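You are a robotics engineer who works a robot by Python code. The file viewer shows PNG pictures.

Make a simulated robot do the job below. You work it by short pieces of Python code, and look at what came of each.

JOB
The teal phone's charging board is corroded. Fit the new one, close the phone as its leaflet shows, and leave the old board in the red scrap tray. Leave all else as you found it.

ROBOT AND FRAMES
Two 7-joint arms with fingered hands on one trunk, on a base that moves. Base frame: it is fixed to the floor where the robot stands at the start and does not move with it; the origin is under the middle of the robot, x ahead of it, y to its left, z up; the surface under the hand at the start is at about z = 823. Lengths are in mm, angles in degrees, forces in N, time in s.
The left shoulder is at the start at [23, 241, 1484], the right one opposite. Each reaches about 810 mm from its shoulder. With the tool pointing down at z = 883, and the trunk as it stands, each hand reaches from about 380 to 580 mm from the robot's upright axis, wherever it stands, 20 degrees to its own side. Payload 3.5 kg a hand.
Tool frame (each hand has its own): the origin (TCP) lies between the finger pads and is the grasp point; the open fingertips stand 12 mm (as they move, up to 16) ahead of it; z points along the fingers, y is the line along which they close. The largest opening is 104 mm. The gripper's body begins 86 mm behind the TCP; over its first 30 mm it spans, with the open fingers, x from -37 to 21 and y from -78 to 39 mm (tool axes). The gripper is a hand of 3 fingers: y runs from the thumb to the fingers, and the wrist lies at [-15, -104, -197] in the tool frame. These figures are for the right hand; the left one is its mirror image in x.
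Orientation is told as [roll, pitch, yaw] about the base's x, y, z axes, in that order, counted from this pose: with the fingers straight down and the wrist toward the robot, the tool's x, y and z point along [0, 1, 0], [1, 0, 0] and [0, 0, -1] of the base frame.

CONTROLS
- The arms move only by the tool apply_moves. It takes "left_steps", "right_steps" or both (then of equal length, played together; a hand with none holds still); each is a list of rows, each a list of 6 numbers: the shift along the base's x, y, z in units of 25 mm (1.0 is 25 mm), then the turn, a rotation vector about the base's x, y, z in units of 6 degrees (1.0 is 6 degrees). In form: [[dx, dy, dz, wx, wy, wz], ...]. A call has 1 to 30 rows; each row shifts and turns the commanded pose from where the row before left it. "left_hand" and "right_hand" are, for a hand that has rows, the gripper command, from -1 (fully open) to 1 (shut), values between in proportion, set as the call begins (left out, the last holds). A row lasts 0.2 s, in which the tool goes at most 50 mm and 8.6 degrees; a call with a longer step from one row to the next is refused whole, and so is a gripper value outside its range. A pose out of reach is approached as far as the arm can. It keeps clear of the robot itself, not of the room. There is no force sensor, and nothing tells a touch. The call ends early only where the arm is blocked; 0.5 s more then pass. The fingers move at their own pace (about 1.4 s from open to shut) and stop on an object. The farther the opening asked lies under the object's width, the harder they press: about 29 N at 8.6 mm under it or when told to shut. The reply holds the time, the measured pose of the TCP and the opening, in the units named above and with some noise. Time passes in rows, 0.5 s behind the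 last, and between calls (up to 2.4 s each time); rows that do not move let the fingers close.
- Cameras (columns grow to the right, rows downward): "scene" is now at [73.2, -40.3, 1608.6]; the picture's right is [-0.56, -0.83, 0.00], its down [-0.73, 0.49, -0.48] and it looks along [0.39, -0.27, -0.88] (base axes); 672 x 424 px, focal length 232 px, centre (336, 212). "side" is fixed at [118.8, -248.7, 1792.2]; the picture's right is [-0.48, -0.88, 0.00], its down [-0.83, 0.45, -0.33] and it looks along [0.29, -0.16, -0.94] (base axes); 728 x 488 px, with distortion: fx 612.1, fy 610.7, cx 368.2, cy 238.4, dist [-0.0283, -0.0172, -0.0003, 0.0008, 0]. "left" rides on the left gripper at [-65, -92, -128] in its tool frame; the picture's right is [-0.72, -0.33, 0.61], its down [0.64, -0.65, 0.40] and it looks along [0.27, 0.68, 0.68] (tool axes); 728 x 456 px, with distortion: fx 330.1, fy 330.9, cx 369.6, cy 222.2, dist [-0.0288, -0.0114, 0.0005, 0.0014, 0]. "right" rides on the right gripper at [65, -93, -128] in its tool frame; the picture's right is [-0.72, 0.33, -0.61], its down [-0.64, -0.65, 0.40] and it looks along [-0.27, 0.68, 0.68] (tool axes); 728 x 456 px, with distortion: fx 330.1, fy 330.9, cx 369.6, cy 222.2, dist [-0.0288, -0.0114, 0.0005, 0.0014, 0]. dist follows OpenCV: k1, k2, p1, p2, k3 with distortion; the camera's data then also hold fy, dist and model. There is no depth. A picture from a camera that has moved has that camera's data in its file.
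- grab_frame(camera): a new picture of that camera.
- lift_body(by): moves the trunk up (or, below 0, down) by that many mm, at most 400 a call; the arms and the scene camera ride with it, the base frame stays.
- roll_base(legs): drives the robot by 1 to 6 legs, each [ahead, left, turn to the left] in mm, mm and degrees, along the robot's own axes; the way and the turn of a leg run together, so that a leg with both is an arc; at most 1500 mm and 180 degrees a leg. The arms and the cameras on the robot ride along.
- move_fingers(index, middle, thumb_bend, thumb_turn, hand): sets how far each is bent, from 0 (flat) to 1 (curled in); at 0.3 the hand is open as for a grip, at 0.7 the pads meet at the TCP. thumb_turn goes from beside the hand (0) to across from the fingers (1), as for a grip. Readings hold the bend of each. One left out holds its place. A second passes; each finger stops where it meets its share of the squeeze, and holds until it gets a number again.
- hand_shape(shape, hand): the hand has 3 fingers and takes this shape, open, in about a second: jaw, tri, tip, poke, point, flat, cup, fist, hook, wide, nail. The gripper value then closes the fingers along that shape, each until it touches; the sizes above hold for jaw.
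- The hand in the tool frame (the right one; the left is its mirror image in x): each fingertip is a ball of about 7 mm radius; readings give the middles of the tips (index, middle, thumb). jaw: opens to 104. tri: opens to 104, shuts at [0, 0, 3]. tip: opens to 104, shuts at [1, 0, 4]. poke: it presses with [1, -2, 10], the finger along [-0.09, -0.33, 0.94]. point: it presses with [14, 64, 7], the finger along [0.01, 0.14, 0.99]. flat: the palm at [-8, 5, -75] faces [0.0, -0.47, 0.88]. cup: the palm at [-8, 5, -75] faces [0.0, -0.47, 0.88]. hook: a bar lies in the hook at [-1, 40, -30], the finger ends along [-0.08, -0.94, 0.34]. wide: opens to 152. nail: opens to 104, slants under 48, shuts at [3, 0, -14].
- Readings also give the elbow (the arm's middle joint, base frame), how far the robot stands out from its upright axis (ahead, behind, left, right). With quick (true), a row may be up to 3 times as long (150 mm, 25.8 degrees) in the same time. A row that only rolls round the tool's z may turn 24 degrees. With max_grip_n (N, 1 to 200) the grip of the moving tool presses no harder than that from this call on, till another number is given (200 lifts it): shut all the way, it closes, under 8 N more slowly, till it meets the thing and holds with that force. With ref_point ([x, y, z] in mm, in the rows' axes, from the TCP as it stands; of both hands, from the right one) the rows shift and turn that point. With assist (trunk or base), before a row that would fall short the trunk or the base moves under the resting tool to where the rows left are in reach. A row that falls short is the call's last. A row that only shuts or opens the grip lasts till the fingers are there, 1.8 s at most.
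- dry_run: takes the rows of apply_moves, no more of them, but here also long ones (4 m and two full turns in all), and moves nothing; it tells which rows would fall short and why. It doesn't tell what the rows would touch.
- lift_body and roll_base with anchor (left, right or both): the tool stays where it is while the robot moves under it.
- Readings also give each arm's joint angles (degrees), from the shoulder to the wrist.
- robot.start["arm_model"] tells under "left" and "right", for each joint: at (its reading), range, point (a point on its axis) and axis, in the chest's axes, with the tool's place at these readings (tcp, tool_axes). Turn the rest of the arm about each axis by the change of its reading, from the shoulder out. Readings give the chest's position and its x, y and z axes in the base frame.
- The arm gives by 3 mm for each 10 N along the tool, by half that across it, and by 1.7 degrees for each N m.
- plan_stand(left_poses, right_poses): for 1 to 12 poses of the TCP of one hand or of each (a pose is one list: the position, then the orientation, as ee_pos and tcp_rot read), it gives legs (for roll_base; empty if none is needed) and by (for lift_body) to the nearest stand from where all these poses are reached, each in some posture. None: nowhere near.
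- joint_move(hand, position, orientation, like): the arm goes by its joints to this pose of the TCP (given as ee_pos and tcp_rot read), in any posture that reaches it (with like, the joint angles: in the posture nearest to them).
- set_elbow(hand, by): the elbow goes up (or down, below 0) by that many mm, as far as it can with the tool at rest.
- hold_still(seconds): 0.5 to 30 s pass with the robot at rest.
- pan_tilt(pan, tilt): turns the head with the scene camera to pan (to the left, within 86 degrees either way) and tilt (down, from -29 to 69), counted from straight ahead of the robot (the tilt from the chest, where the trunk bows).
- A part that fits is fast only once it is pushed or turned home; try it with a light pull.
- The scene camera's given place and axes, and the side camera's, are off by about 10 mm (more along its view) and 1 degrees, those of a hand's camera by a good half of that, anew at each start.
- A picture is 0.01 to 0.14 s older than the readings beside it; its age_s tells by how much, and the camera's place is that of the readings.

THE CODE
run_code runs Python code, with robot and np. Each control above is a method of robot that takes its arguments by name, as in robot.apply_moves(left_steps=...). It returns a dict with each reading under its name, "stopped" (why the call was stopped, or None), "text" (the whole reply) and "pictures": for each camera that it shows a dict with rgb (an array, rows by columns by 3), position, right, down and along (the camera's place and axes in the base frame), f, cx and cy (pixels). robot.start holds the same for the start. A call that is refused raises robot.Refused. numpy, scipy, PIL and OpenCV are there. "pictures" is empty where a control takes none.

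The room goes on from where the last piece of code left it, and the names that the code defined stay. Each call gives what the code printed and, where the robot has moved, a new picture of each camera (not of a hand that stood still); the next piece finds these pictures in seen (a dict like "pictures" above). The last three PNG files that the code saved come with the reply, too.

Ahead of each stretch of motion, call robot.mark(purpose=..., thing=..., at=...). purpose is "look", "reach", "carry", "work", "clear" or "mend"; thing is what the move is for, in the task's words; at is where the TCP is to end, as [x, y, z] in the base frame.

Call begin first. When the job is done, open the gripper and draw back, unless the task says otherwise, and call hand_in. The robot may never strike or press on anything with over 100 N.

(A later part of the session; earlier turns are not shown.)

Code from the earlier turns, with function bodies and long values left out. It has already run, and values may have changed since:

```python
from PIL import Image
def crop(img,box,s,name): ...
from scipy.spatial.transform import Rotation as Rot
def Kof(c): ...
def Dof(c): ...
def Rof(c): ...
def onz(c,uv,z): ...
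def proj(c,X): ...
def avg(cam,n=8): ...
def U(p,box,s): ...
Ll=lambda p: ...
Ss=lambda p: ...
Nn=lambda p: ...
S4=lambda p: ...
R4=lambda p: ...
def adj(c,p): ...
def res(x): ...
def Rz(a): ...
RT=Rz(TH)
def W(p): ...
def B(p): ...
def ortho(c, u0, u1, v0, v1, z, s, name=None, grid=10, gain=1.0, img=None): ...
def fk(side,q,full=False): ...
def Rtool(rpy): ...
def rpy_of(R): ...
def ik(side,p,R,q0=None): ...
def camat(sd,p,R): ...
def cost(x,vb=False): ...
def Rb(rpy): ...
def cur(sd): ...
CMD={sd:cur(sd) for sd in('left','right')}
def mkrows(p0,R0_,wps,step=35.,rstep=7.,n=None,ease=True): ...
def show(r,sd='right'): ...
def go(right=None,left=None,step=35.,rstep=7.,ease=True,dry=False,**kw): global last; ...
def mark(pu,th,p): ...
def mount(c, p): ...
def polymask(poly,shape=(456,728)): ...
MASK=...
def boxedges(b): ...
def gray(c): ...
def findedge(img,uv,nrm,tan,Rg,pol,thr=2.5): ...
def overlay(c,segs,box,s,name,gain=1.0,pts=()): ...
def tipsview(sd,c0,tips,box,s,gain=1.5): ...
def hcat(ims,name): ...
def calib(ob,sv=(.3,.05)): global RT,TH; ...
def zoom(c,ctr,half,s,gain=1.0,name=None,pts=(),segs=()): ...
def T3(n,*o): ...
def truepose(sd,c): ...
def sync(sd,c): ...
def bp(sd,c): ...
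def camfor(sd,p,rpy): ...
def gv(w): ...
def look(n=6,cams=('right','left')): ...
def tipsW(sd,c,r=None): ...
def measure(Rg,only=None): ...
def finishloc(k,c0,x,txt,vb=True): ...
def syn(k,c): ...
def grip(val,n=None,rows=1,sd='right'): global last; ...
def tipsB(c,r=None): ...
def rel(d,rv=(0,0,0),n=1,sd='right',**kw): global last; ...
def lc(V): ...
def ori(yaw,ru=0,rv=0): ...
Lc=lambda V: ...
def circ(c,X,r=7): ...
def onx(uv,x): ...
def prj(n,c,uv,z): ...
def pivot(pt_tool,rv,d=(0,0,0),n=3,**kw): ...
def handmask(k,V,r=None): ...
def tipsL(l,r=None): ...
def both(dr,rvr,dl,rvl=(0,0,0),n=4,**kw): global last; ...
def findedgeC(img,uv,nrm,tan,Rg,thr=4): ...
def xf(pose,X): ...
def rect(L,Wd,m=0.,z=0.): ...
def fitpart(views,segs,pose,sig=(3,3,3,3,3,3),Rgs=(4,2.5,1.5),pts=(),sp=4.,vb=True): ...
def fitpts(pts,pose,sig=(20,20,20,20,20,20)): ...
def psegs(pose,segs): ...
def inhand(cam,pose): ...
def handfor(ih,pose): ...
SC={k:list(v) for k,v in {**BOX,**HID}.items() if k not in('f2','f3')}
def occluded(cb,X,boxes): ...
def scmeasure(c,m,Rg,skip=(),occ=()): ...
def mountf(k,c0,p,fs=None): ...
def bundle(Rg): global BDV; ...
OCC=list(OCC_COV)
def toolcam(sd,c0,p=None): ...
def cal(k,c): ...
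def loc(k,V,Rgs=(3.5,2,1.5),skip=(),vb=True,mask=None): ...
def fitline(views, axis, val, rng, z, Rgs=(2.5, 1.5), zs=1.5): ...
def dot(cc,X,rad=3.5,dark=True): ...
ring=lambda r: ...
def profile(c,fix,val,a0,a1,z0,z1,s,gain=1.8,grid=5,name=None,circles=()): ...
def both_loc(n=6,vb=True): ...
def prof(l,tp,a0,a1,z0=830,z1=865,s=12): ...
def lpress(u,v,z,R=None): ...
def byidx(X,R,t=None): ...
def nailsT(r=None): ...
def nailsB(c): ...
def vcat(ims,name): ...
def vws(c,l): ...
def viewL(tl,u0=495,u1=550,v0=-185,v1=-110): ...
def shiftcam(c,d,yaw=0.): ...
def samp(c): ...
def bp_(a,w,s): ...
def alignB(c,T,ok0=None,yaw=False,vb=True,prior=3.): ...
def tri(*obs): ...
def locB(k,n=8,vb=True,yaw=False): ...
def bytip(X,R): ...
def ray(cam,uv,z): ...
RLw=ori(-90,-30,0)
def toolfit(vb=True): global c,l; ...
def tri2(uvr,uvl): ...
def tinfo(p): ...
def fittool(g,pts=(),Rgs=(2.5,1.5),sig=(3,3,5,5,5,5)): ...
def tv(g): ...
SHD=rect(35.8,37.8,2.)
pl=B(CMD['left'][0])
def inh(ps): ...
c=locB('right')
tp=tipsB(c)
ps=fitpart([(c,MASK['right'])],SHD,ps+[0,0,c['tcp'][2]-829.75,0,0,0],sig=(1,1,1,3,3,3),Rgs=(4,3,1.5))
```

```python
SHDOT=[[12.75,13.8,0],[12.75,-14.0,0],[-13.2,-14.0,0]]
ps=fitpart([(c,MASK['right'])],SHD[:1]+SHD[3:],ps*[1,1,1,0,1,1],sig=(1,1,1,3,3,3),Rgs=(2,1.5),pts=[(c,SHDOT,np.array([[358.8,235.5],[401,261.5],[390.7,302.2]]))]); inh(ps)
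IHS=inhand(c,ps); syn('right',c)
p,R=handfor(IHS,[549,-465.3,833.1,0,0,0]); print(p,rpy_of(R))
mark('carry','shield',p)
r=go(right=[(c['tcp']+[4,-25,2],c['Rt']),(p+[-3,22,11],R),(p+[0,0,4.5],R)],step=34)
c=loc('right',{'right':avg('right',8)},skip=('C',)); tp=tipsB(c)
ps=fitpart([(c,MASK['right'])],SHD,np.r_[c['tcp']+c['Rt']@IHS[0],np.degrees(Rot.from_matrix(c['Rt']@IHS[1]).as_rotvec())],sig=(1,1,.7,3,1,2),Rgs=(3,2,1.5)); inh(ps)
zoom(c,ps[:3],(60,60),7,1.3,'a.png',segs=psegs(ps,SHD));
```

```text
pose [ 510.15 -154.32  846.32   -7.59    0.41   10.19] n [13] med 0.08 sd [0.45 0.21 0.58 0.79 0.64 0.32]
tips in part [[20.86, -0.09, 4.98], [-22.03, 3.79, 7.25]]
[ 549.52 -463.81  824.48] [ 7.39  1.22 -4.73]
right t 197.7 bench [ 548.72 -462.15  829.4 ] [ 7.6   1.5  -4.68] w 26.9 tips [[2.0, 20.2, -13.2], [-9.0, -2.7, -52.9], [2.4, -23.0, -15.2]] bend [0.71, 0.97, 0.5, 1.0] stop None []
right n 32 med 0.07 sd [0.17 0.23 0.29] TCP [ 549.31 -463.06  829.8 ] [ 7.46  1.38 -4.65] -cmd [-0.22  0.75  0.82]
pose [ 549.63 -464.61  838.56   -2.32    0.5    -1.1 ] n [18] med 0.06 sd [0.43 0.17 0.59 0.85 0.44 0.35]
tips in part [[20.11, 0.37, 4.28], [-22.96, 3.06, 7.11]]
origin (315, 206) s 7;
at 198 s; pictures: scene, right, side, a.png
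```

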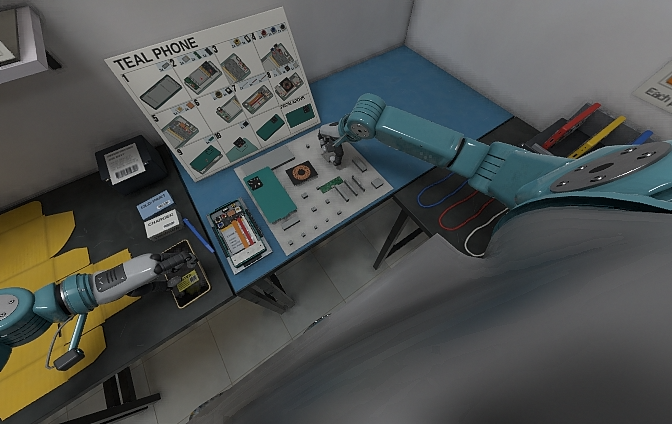

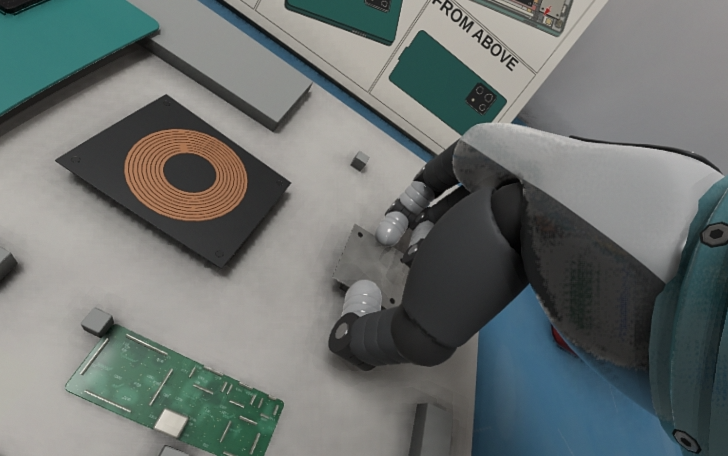

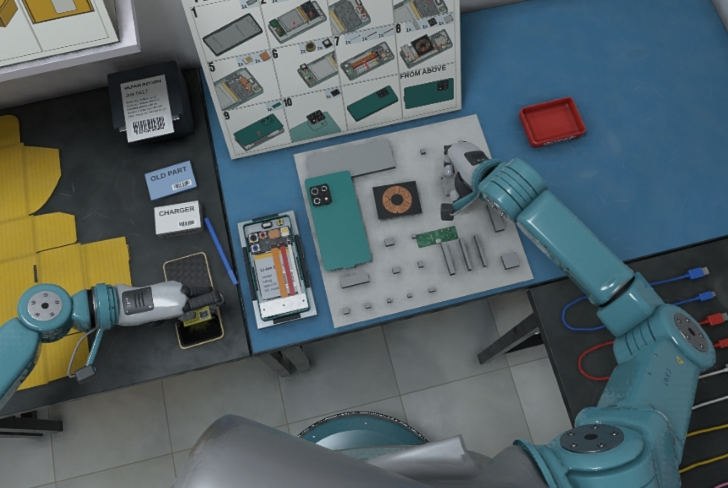

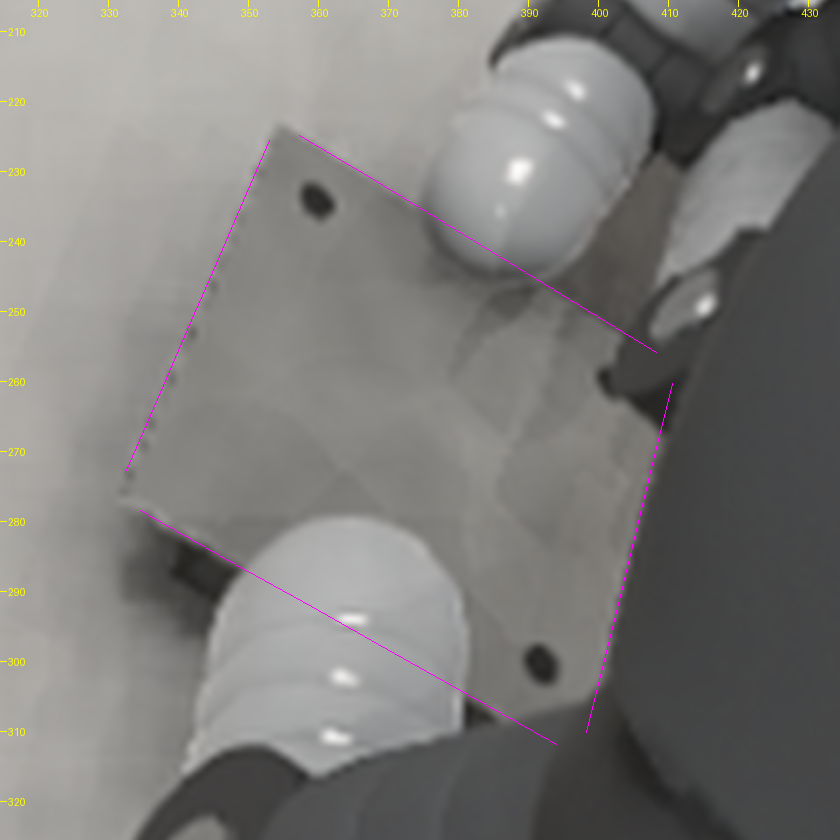

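```python
r=rel([-0.4,-0.6,-5.0],n=2)
c=loc('right',{'right':avg('right',6)},skip=('C',)); print(c['tcp']+c['Rt']@IHS[0])
SHREST=(c['tcp'].copy(),c['Rt'].copy())
mark('clear','shield',c['tcp']+[0,0,20])
r=grip(gv(42),3)
c=loc('right',{'right':avg('right',8)},skip=('C',)); tp=tipsB(c)
ps=fitpart([(c,MASK['right'])],SHD,[549,-465.3,833.1,0,0,-1],sig=(2,2,.2,.5,.5,3),Rgs=(4,2,1.5)); SHP=ps.copy()
zoom(c,ps[:3],(60,60),7,1.3,'a.png',segs=psegs(ps,SHD));
ortho(c,445,490,-455,-370,824,12,'b.png',gain=1.2,grid=5);
```

```text
right t 199.0 bench [ 547.13 -462.36  825.2 ] [ 7.6   1.3  -4.58] w 27.0 tips [[1.8, 20.4, -13.3], [-9.0, -2.7, -52.9], [2.4, -23.0, -15.2]] bend [0.71, 0.97, 0.5, 1.0] stop None []
right n 35 med 0.11 sd [0.16 0.23 0.29] TCP [ 547.88 -463.7   825.31] [ 7.46  1.38 -4.69] -cmd [-1.25  0.71  1.32]
[ 547.38 -465.21  833.92]
right t 200.4 bench [ 546.71 -462.37  825.1 ] [ 7.6   1.4  -4.78] w 45.1 tips [[1.0, 29.7, -14.6], [-9.2, -3.3, -46.8], [0.5, -29.4, -15.3]] bend [0.61, 0.93, 0.41, 1.0] stop None []
right n 33 med 0.09 sd [0.16 0.23 0.29] TCP [ 548.09 -463.88  824.13] [ 7.46  1.44 -4.61] -cmd [-1.04  0.53  0.14]
pose [ 549.3  -465.01  833.1    -0.19   -0.04   -0.55] n [14] med 0.23 sd [0.2  0.11 0.2  0.48 0.41 0.41]
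origin (315, 204) s 7;
at 200 s; pictures: scene, right, side, a.png, b.png
```

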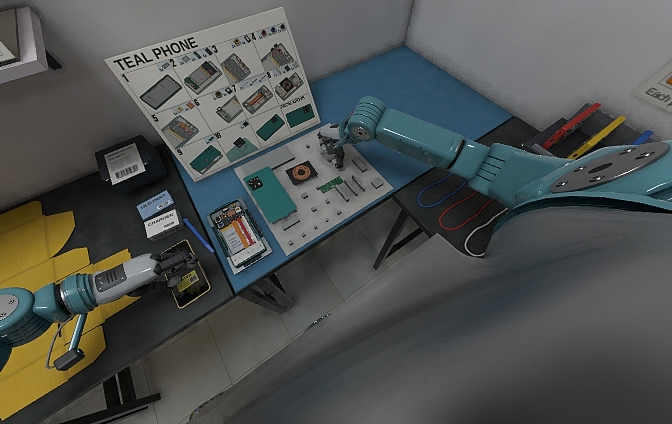

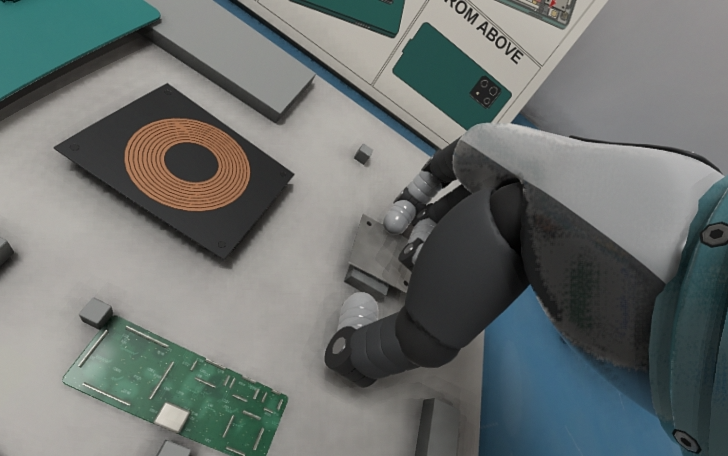

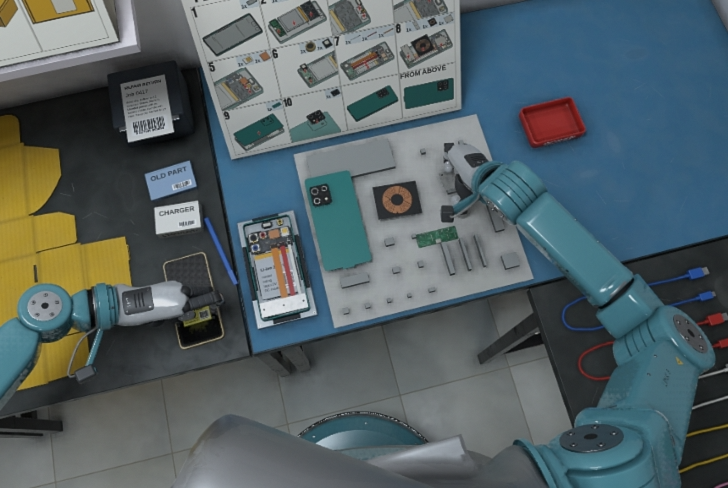

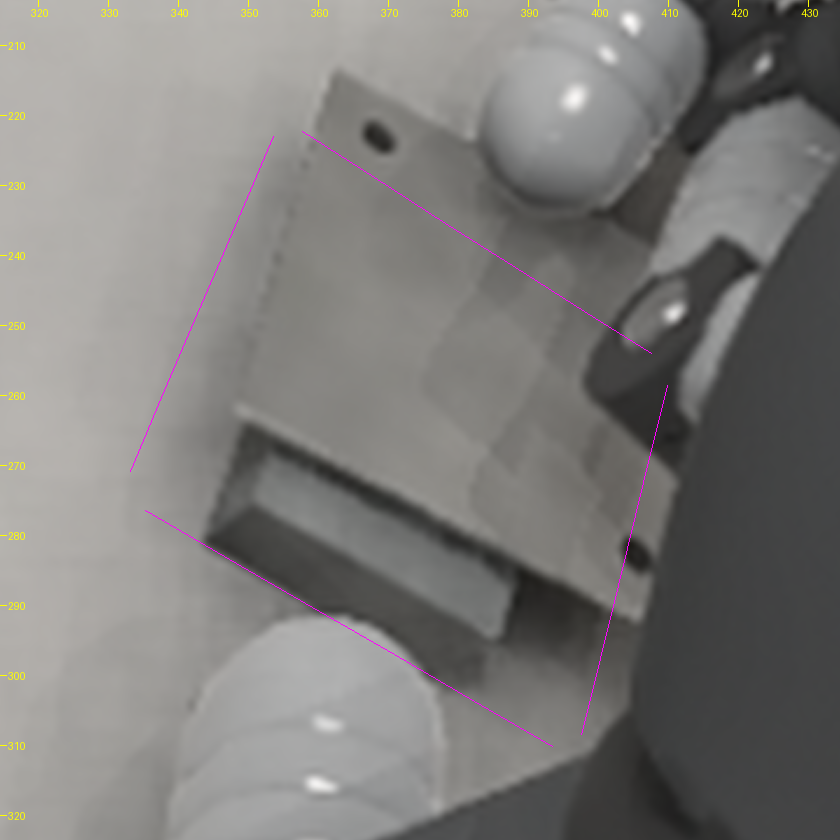

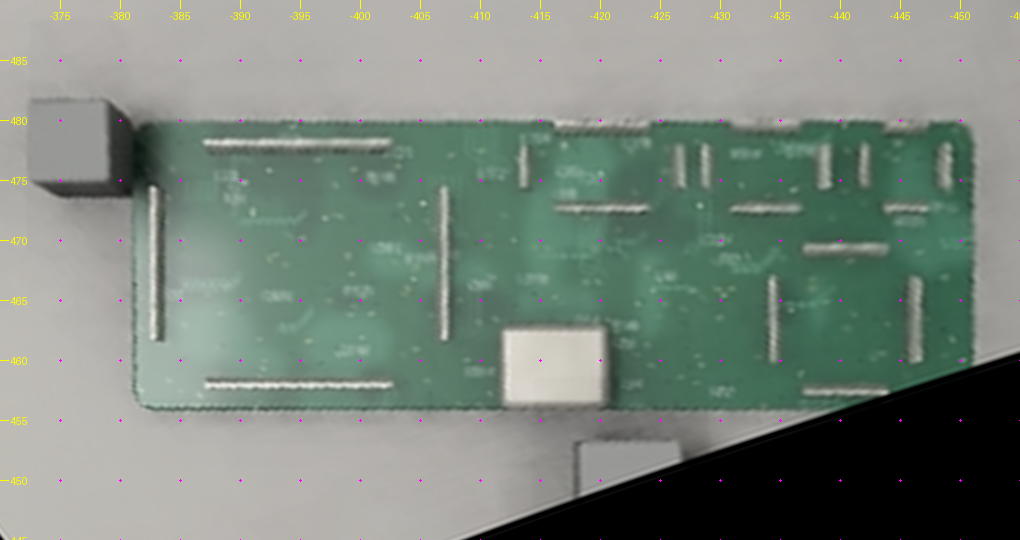

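```python
ps=fitpart([(c,MASK['right'])],SHD[:1]+SHD[3:],[558,-468,834,0,0,-5],sig=(3,3,2,5,4,5),Rgs=(3,2,1.5),pts=[(c,[SHDOT[0],SHDOT[2],[17.9,18.9,0],[-17.9,18.9,0],[-17.9,-18.9,0]],np.array([[368.6,223],[405.2,283],[362.3,213.3],[347.8,261.8],[406,292]]))]); inh(ps)
print(xf(ps,[[17.9,18.9,0],[17.9,-18.9,0],[-17.9,18.9,0],[-17.9,-18.9,0]]),SC['C'])
zoom(c,ps[:3],(60,60),7,1.3,'a.png',segs=psegs(ps,SHD)+[(a,e) for a,e,o in boxedges(SC['C'])]);
```

```text
pose [ 562.92 -469.72  829.54   -2.01    2.55    2.74] n [11] med 0.12 sd [0.53 0.24 0.66 0.75 0.61 0.41]
tips in part [[14.76, 1.51, 9.18], [-43.94, 8.45, 8.87]]
[[ 579.86 -450.01  828.08]
 [ 581.69 -487.75  829.37]
 [ 544.14 -451.7   829.71]
 [ 545.97 -489.43  830.99]] [np.float64(537.0789428462092), np.float64(560.7097998396647), np.float64(-476.1245548216601), np.float64(-454.94674508793764), np.float64(832.1081734890273)]
origin (325, 191) s 7;
at 200 s; pictures: a.png
```

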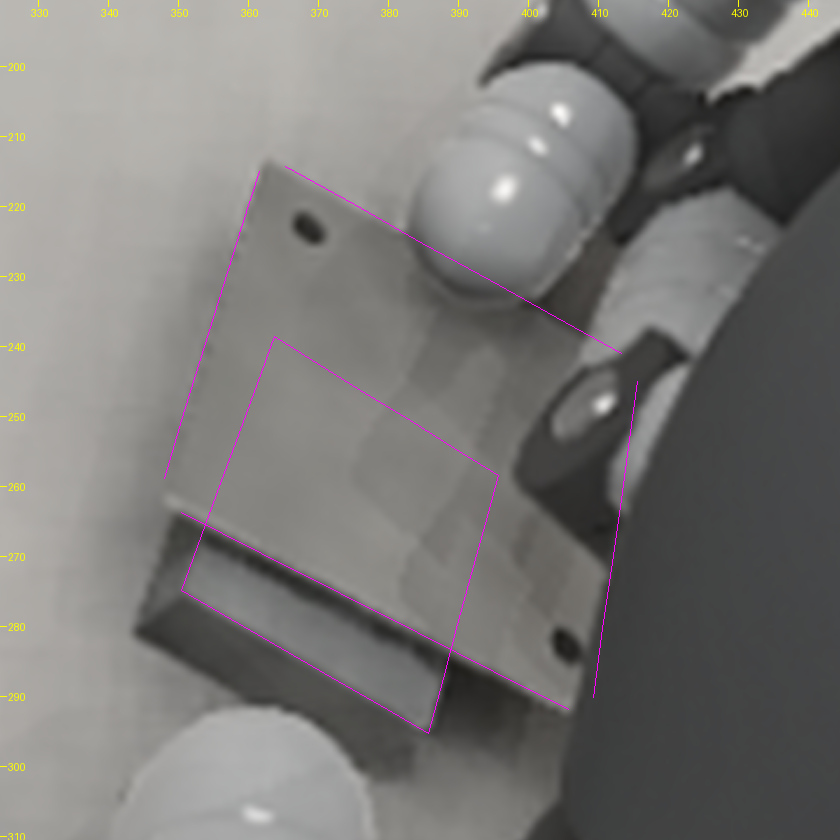

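```python
mark('mend','shield',c['tcp']+[-11,2,0])
r=rel([-11.5,2.2,0.3],n=3)
c=loc('right',{'right':avg('right',8)},skip=('C',)); tp=tipsB(c); print(tp[0])
a=zoom(c,(375,245),(55,55),6,1.3)
r=robot.hold_still(seconds=1.0); last=r
r=rel([4.0,0,0.5],n=4)
c=loc('right',{'right':avg('right',8)},skip=('C',)); tp=tipsB(c); print(tp[0])
hcat([a,zoom(c,(375,245),(55,55),6,1.3)],'a.png');
```

```text
right t 201.3 bench [ 535.52 -463.05  824.4 ] [ 7.6   1.3  -4.78] w 41.9 tips [[0.7, 28.4, -12.9], [-9.2, -3.3, -46.8], [0.5, -29.4, -15.3]] bend [0.62, 0.93, 0.41, 1.0] stop None []
right n 39 med 0.12 sd [0.15 0.16 0.14] TCP [ 536.8  -463.36  824.87] [ 7.44  1.39 -4.68] -cmd [-0.82 -1.16  0.59]
[ 565.33 -466.68  837.06]
origin (320, 190) s 6; right t 204.0 bench [ 540.52 -463.18  824.2 ] [ 7.6   1.5  -4.58] w 42.3 tips [[1.5, 28.1, -13.3], [-9.2, -3.3, -46.8], [0.5, -29.4, -15.3]] bend [0.64, 0.93, 0.41, 1.0] stop None []
right n 35 med 0.11 sd [0.16 0.18 0.17] TCP [ 540.28 -463.43  824.95] [ 7.46  1.47 -4.69] -cmd [-1.34 -1.22  0.17]
[ 568.6  -465.99  837.61]
origin (320, 190) s 6;
at 204 s; pictures: scene, right, side, a.png
```

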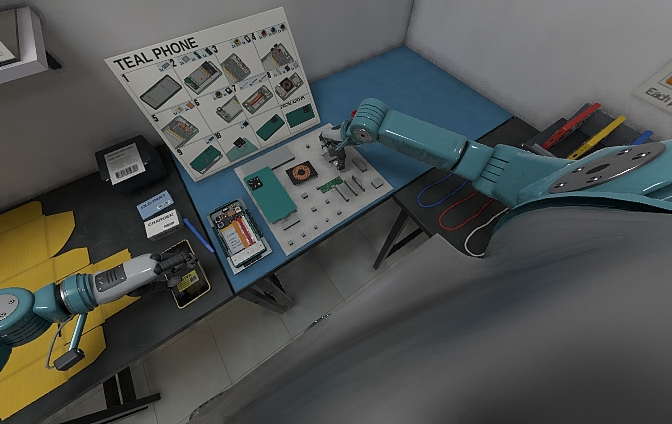

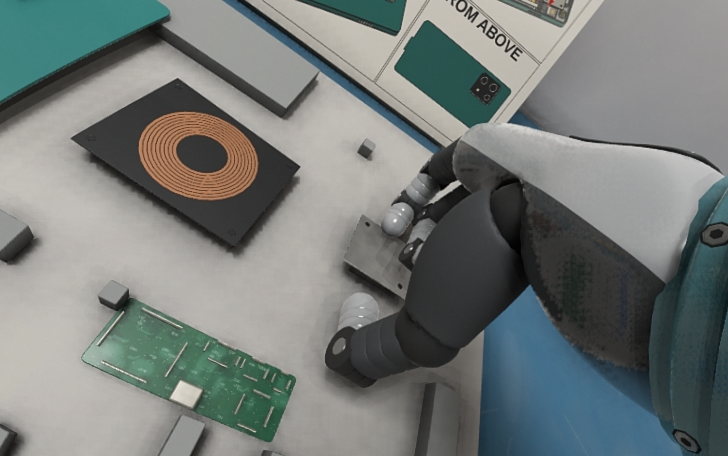

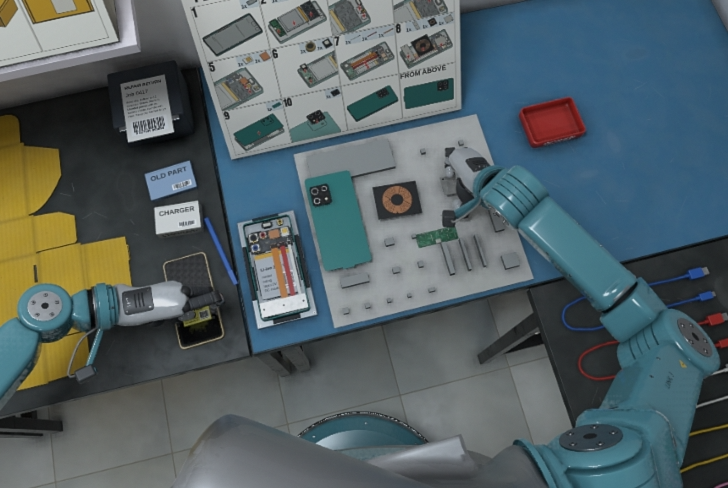

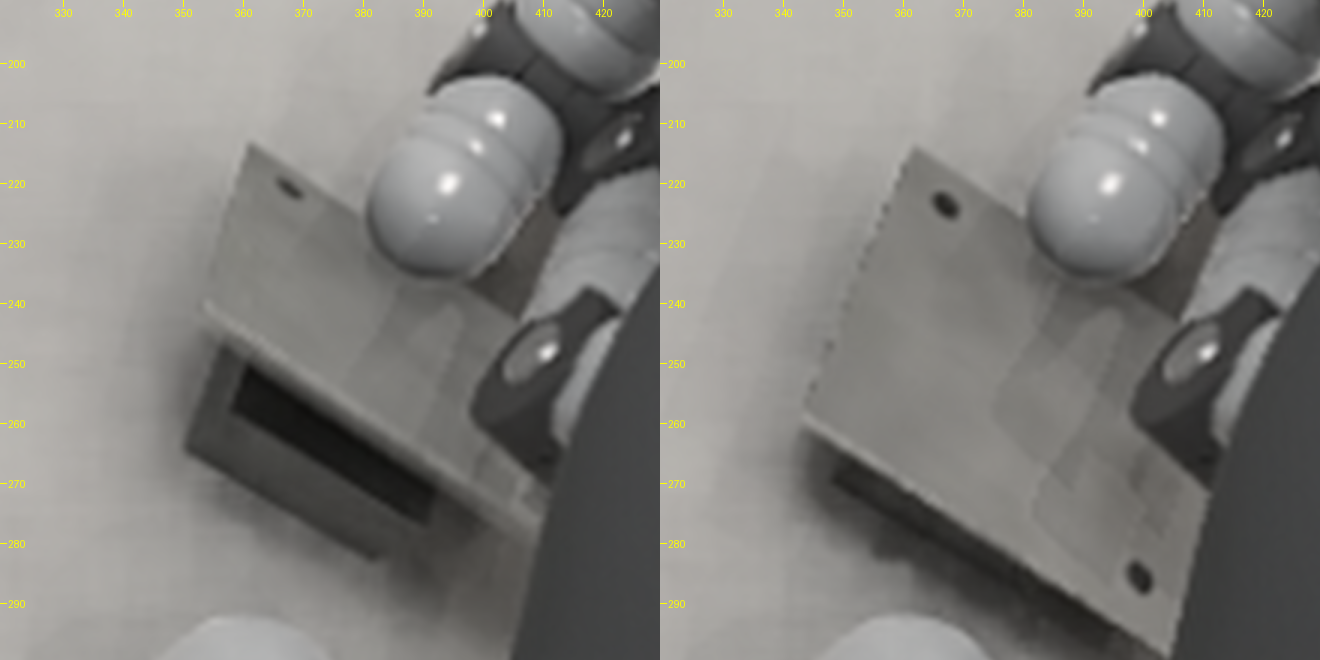

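```python
r=rel([-1.5,0,2.8],n=2)
c=loc('right',{'right':avg('right',8)},skip=('C',)); tp=tipsB(c); print(tp[0])
a=zoom(c,(375,245),(55,55),6,1.3)
r=rel([4.5,0,0],n=3)
c=loc('right',{'right':avg('right',8)},skip=('C',)); tp=tipsB(c); print(tp[0])
hcat([a,zoom(c,(375,245),(55,55),6,1.3)],'a.png');
ortho(c,515,590,-500,-435,833,9,'b.png',gain=1.2,grid=5);
```

```text
right t 204.7 bench [ 537.47 -461.81  827.8 ] [ 7.5   1.3  -4.68] w 42.3 tips [[1.5, 28.1, -13.3], [-9.2, -3.3, -46.8], [0.5, -29.4, -15.3]] bend [0.63, 0.93, 0.41, 1.0] stop None []
right n 39 med 0.12 sd [0.15 0.13 0.09] TCP [ 538.81 -463.51  827.73] [ 7.42  1.5  -4.68] -cmd [-1.32 -1.31  0.15]
[ 567.13 -466.06  840.37]
origin (320, 190) s 6; right t 205.6 bench [ 543.8  -462.31  827.9 ] [ 7.5   1.5  -4.78] w 42.3 tips [[1.5, 28.1, -13.3], [-9.2, -3.3, -46.8], [0.5, -29.4, -15.3]] bend [0.63, 0.93, 0.41, 1.0] stop None []
right n 37 med 0.11 sd [0.15 0.18 0.17] TCP [ 543.98 -463.04  827.69] [ 7.44  1.51 -4.72] -cmd [-0.65 -0.83  0.1 ]
[ 572.31 -465.61  840.32]
origin (320, 190) s 6;
at 206 s; pictures: scene, right, side, a.png, b.png
```

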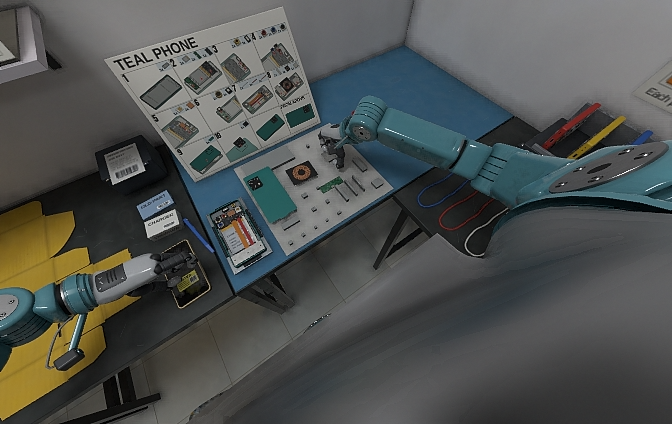

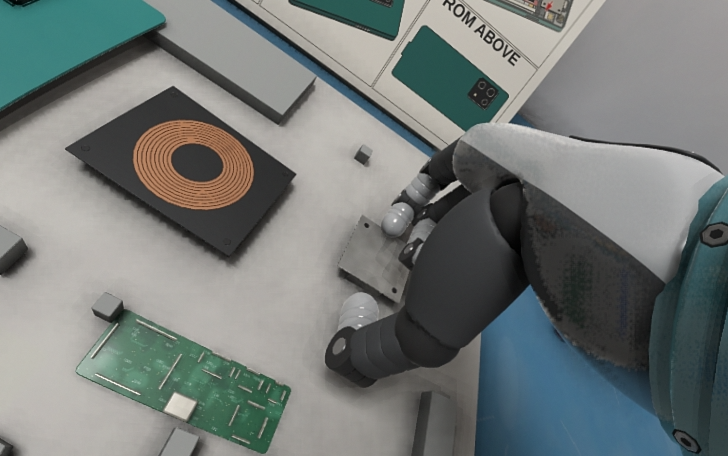

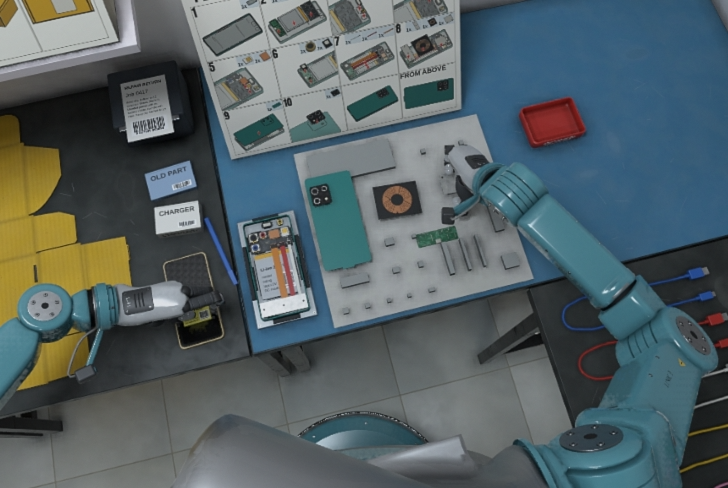

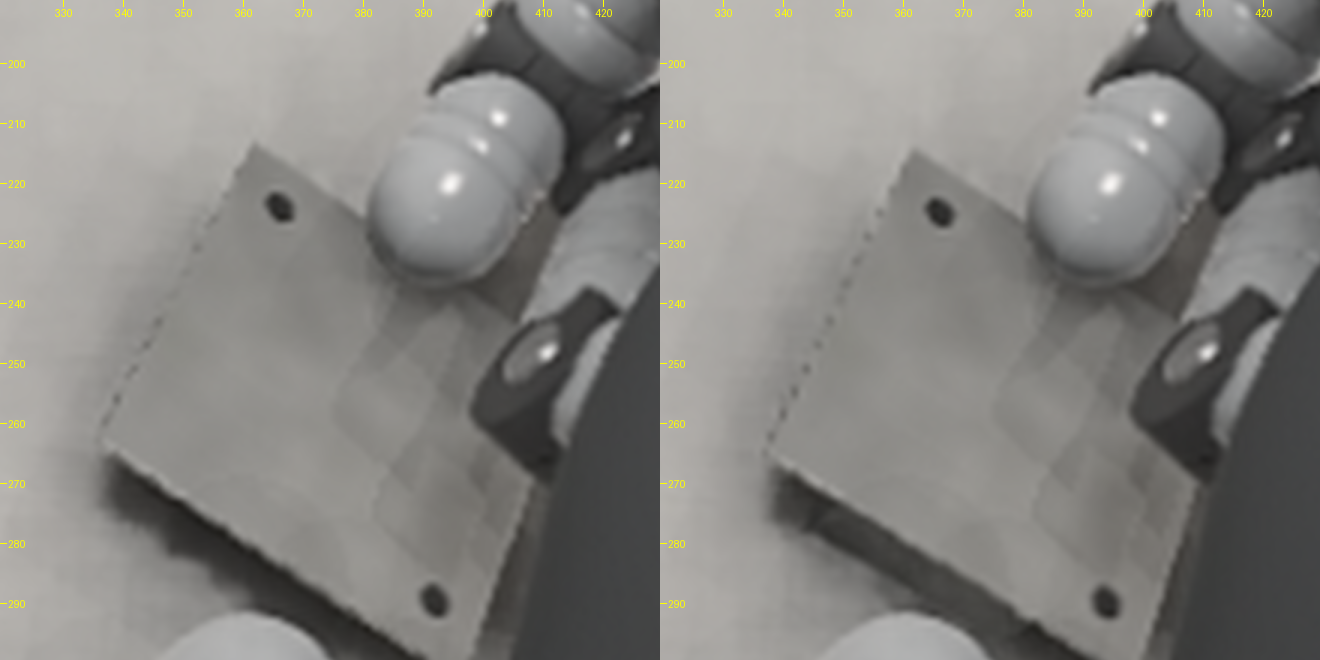

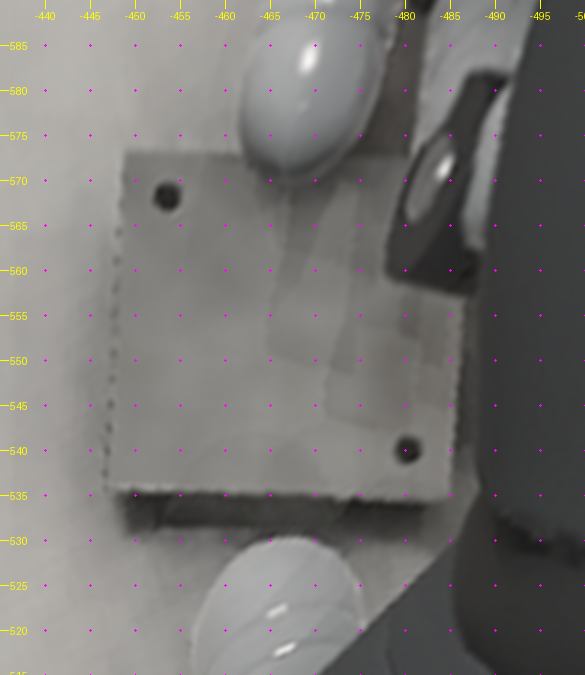

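```python
mark('mend','shield',c['tcp']+[12,0,-2])
r=rel([11.5,0.3,0],rv=(-3,0,0),n=6,right_hand=gv(11),max_grip_n=5)
c=loc('right',{'right':avg('right',8)},skip=('C',)); tp=tipsB(c); print(tp[0],tp[2])
ortho(c,515,590,-500,-435,833,9,'b.png',gain=1.2,grid=5);
```

```text
right t 207.3 bench [ 553.24 -460.85  826.4 ] [ 4.7   1.3  -4.58] w 11.2 tips [[3.5, 7.9, -15.4], [-7.8, -3.2, -55.4], [2.0, -16.1, -16.5]] bend [0.76, 0.98, 0.5, 1.0] stop None []
right n 21 med 0.05 sd [0.23 0.25 0.54] TCP [ 554.54 -462.22  827.35] [ 4.73  1.26 -4.77] -cmd [-1.59 -0.31 -0.23]
[ 562.93 -460.69  842.81] [ 538.91 -460.28  844.31]
at 208 s; pictures: scene, right, side, b.png
```

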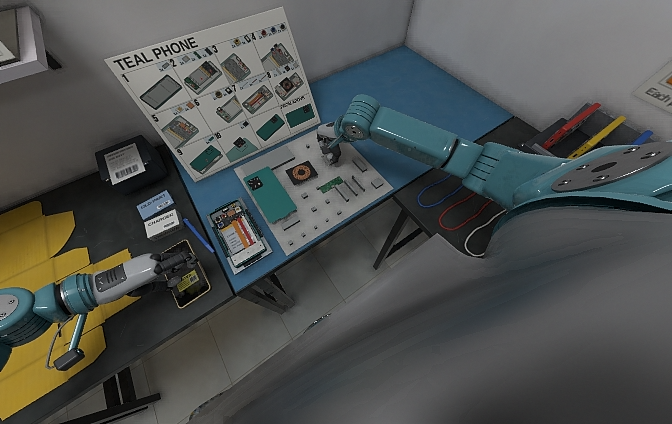

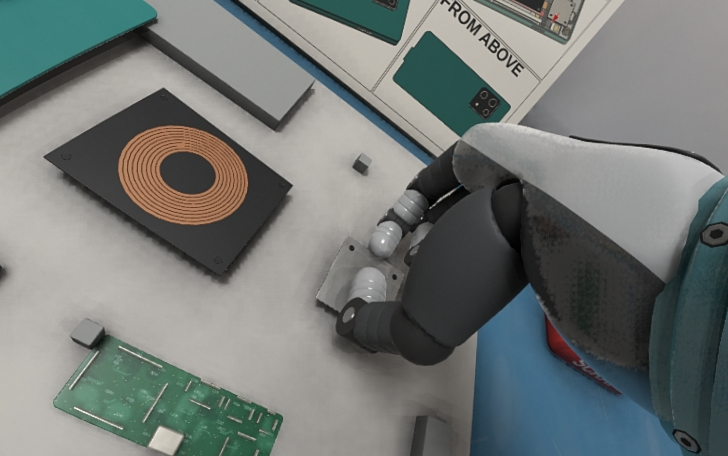

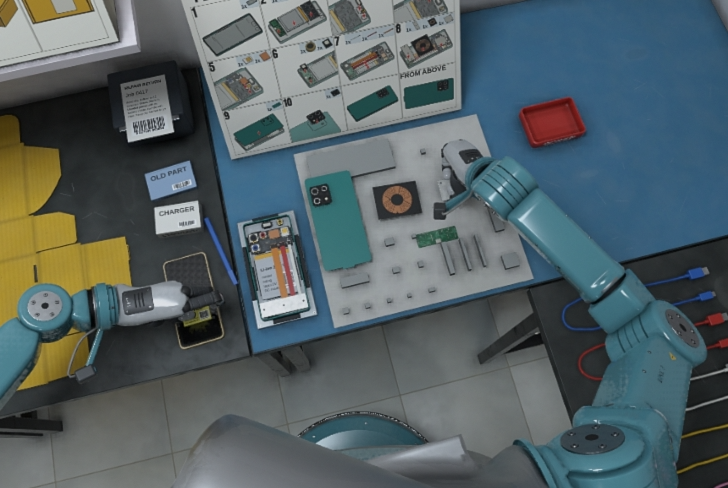

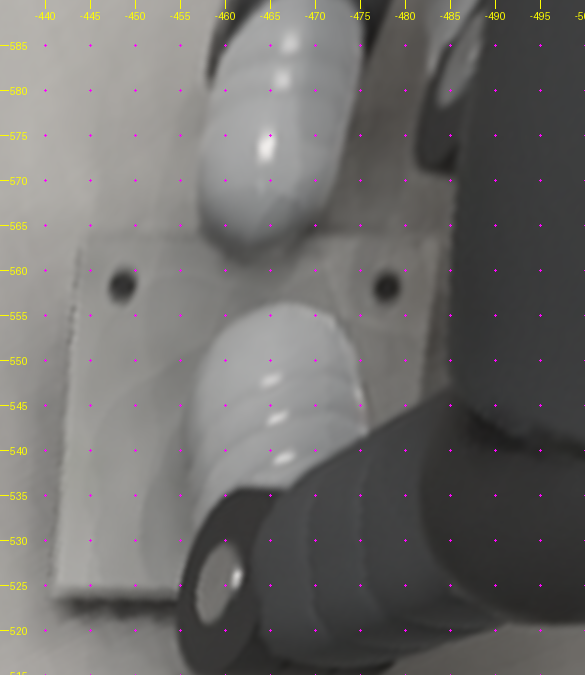

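```python
r=rel([5.5,-3.8,-1.0],n=2); r=rel([0,0,-3.2],n=2)
c=loc('right',{'right':avg('right',8)},skip=('C',)); tp=tipsB(c); print(tp[0],tp[2])
a=ortho(c,515,590,-500,-435,833,8,None,gain=1.2,grid=5)
r=rel([3.5,0,0],n=2,right_hand=gv(22))
c=loc('right',{'right':avg('right',8)},skip=('C',)); tp=tipsB(c); print(tp[0],tp[2])
hcat([a,ortho(c,515,590,-500,-435,833,8,None,gain=1.2,grid=5)],'b.png');
```

```text
right t 208.5 bench [ 560.46 -463.49  825.5 ] [ 4.9   1.4  -4.78] w 12.5 tips [[2.4, 12.6, -14.4], [-9.1, -4.1, -46.7], [2.3, -12.9, -15.0]] bend [0.73, 0.93, 0.5, 1.0] stop None []
right t 209.1 bench [ 560.38 -465.17  825.6 ] [ 4.8   1.2  -4.68] w 12.7 tips [[2.4, 12.6, -14.4], [-9.1, -4.1, -46.7], [1.4, -13.3, -16.0]] bend [0.73, 0.93, 0.5, 1.0] stop None []
right n 29 med 0.04 sd [0.18 0.22 0.29] TCP [ 561.79 -465.81  825.03] [ 4.84  1.23 -4.67] -cmd [ 0.16 -0.1   1.65]
[ 574.75 -465.68  839.31] [ 548.88 -464.7   841.37]
right t 210.0 bench [ 566.06 -465.11  825.5 ] [ 4.8   1.3  -4.68] w 25.6 tips [[1.9, 18.9, -13.1], [-9.1, -4.1, -46.7], [3.4, -22.6, -14.2]] bend [0.72, 0.93, 0.5, 1.0] stop None []
right n 28 med 0.07 sd [0.18 0.22 0.29] TCP [ 565.57 -466.47  825.6 ] [ 4.88  1.35 -4.69] -cmd [ 0.44 -0.76  2.22]
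[ 584.77 -467.26  838.37] [ 543.57 -462.48  840.57]
at 210 s; pictures: scene, right, side, b.png
```

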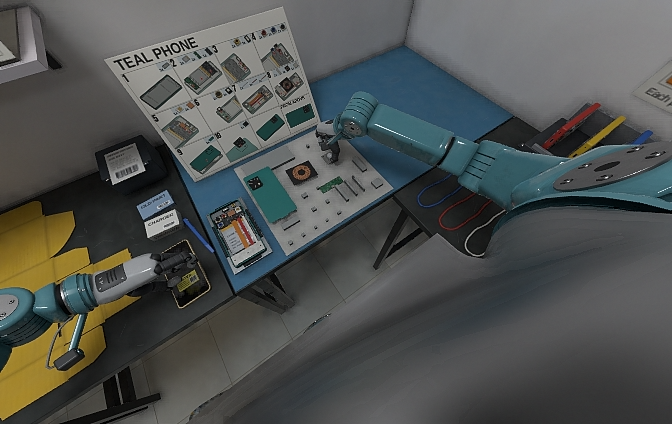

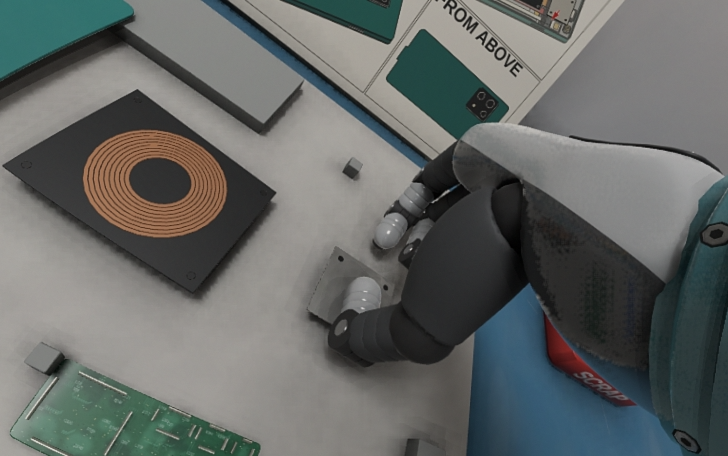

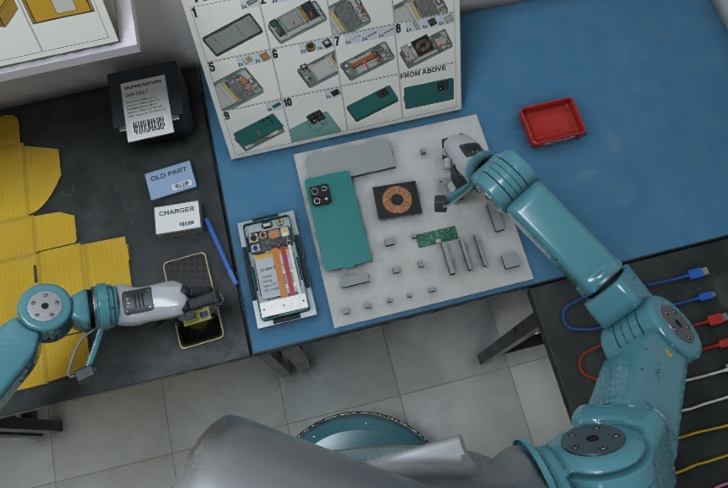

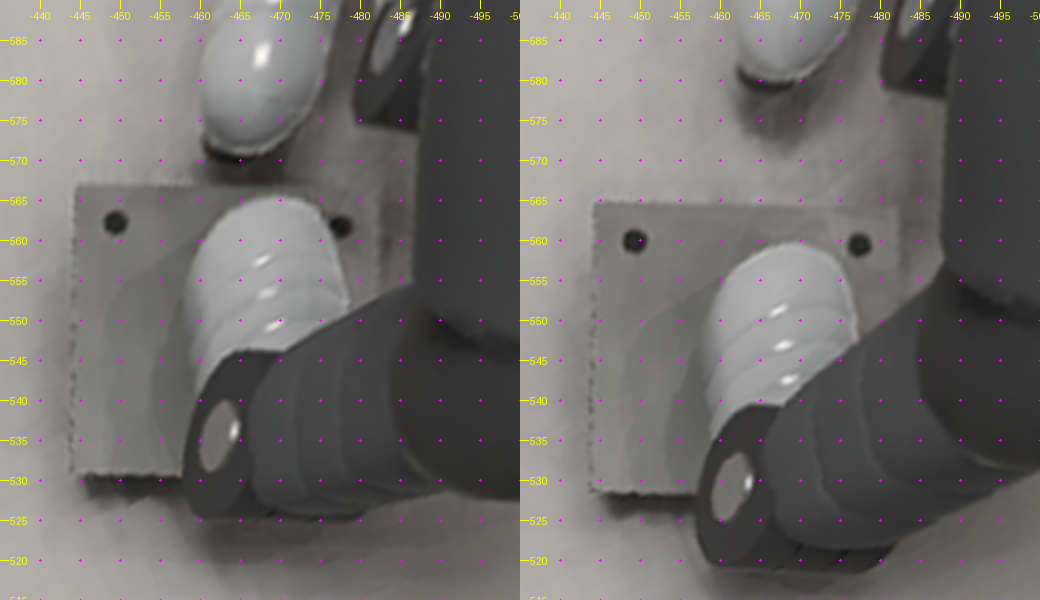

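```python
SHP=np.array([546.5,-463,833,0,0,-.5]); OCC.append(([526,567,-484,-442,836],830))
Rt_=ori(-75.4); pT=np.array([561.5,-57.0,836])
mark('mend','pry tool',pT)
pr=B(CMD['right'][0]); pl=B(CMD['left'][0])
r=go(right=[(pr+[0,0,16],RT.T@CMD['right'][1]),([520,-400,868],ori(0)),([420,-175,872],ori(0))],left=[([470,-40,878],ori(-88,-22,0)),([555,-55,872],ori(-77,-3,0)),(pT,Rt_)],left_hand=gv(19),right_hand=gv(34),max_grip_n=4,step=33)
c=locB('right'); l=locB('left'); tl=tipsL(l); print(tl[0],tl[2])
hcat([zoom(c,[510,-68,826],(70,70),4.5,1.6),zoom(l,[510,-68,826],(105,105),3,1.6)],'a.png');
```

```text
right t 213.4 bench [ 417.66 -176.26  870.3 ] [ 0.2   0.2  -0.18] w 35.4 tips [[2.3, 23.2, -14.1], [-9.1, -4.1, -46.7], [0.8, -26.8, -15.5]] bend [0.68, 0.93, 0.45, 1.0] stop None []
left t 213.4 bench [561.43 -57.34 835.  ] [  0.3    0.2  -75.48] w 19.1 tips [[-3.5, 16.9, -13.9], [9.6, -4.9, -47.4], [-2.6, -17.3, -15.0]] bend [0.72, 0.93, 0.5, 1.0] stop None []
batt fit d [-0.34 -0.25  0.78 -0.  ] rms 0.25 used 1.00
right TCP [ 417.65 -177.05  870.92] [ 0.18  0.22 -0.09] -cmd [-2.35 -2.05 -1.08]
batt fit d [-0.51  0.67  0.24  0.  ] rms 0.18 used 1.00
left TCP [560.93 -56.81 835.44] [  0.29   0.21 -75.55] -cmd [-0.57  0.19 -0.56]
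[561.7  -74.12 849.26] [554.03 -40.78 850.49]
origin (189, 36) s 4.5; origin (361, 135) s 3;
at 213 s; pictures: scene, right, left, side, a.png
```

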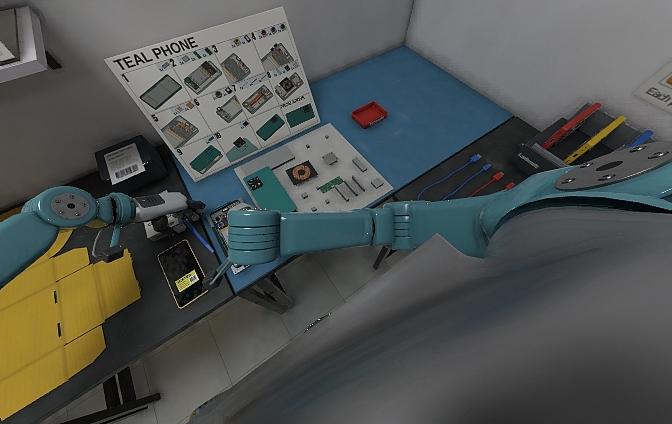

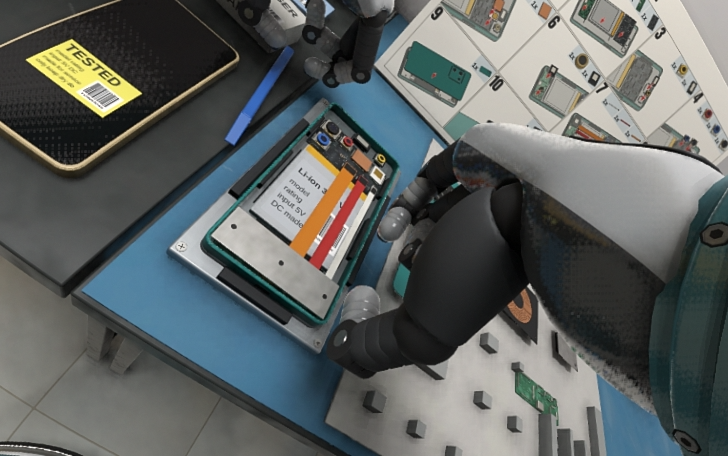

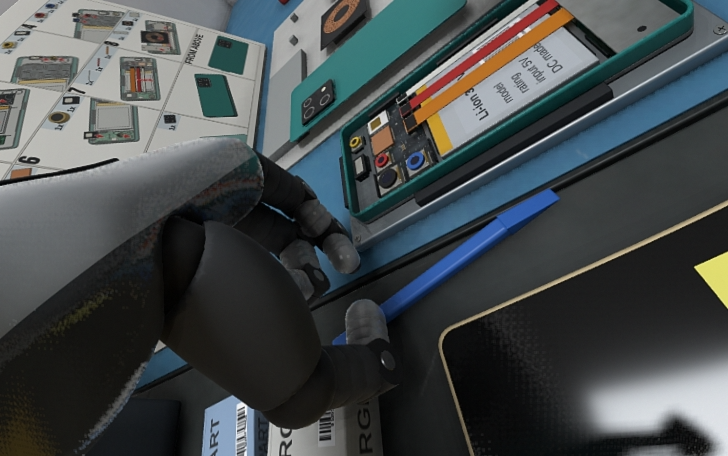

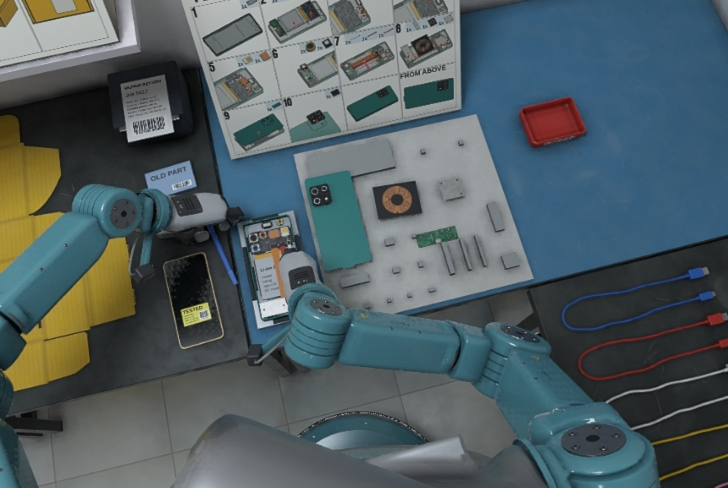

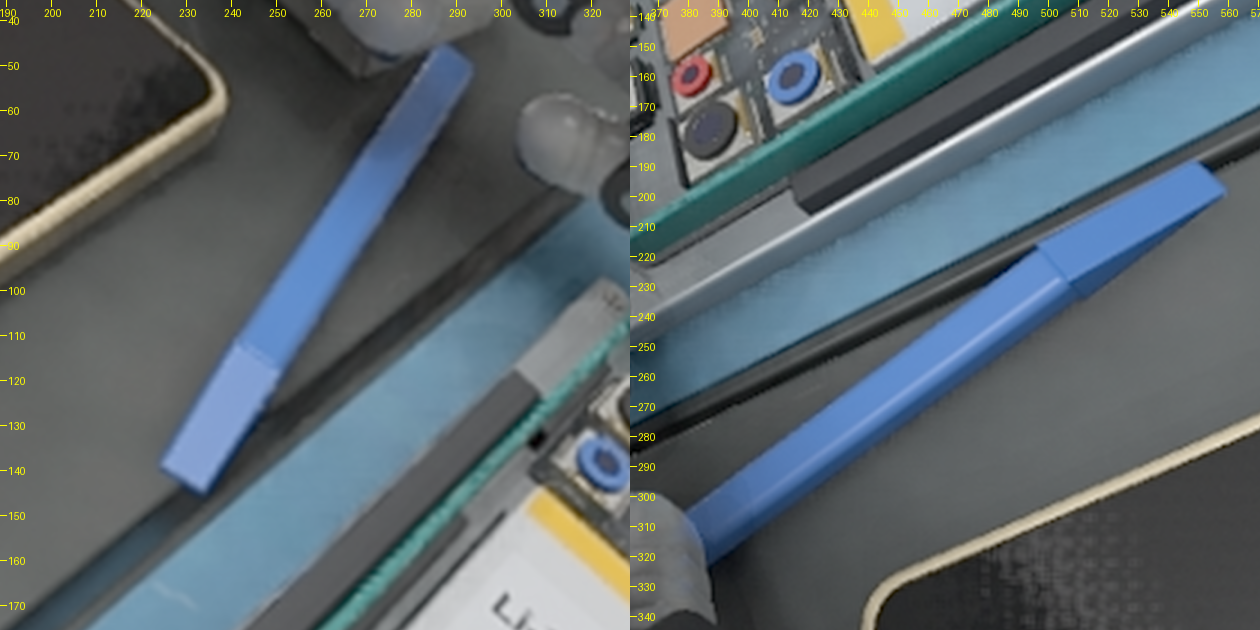

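```python
V={k:avg(k,8) for k in('right','left')}
c=loc('right',V,mask=MASK['right']); l=loc('left',V,mask=MASK['left'])
Image.fromarray(c['rgb']).resize((1456,912),Image.LANCZOS).save('a.png'); Image.fromarray(l['rgb']).resize((1456,912),Image.LANCZOS).save('b.png')
s_=avg('side',8); Image.fromarray(s_['rgb']).resize((1456,976),Image.LANCZOS).save('c.png')
print(tipsL(l),tipsB(c))
```

```text
right n 108 med 0.08 sd [0.13 0.16 0.12] TCP [ 417.96 -177.19  870.7 ] [ 0.12  0.21 -0.13] -cmd [-2.04 -2.19 -1.3 ]
left n 48 med 0.08 sd [0.17 0.15 0.18] TCP [560.6  -57.75 835.03] [  0.27   0.21 -75.5 ] -cmd [-0.9  -0.75 -0.97]
[[561.4  -75.05 848.85]
 [568.5  -50.82 882.49]
 [553.7  -41.72 850.08]] [[ 441.22 -174.98  884.72]
 [ 414.01 -186.38  917.4 ]
 [ 391.22 -176.36  886.3 ]]
at 213 s; pictures: a.png, b.png, c.png
```

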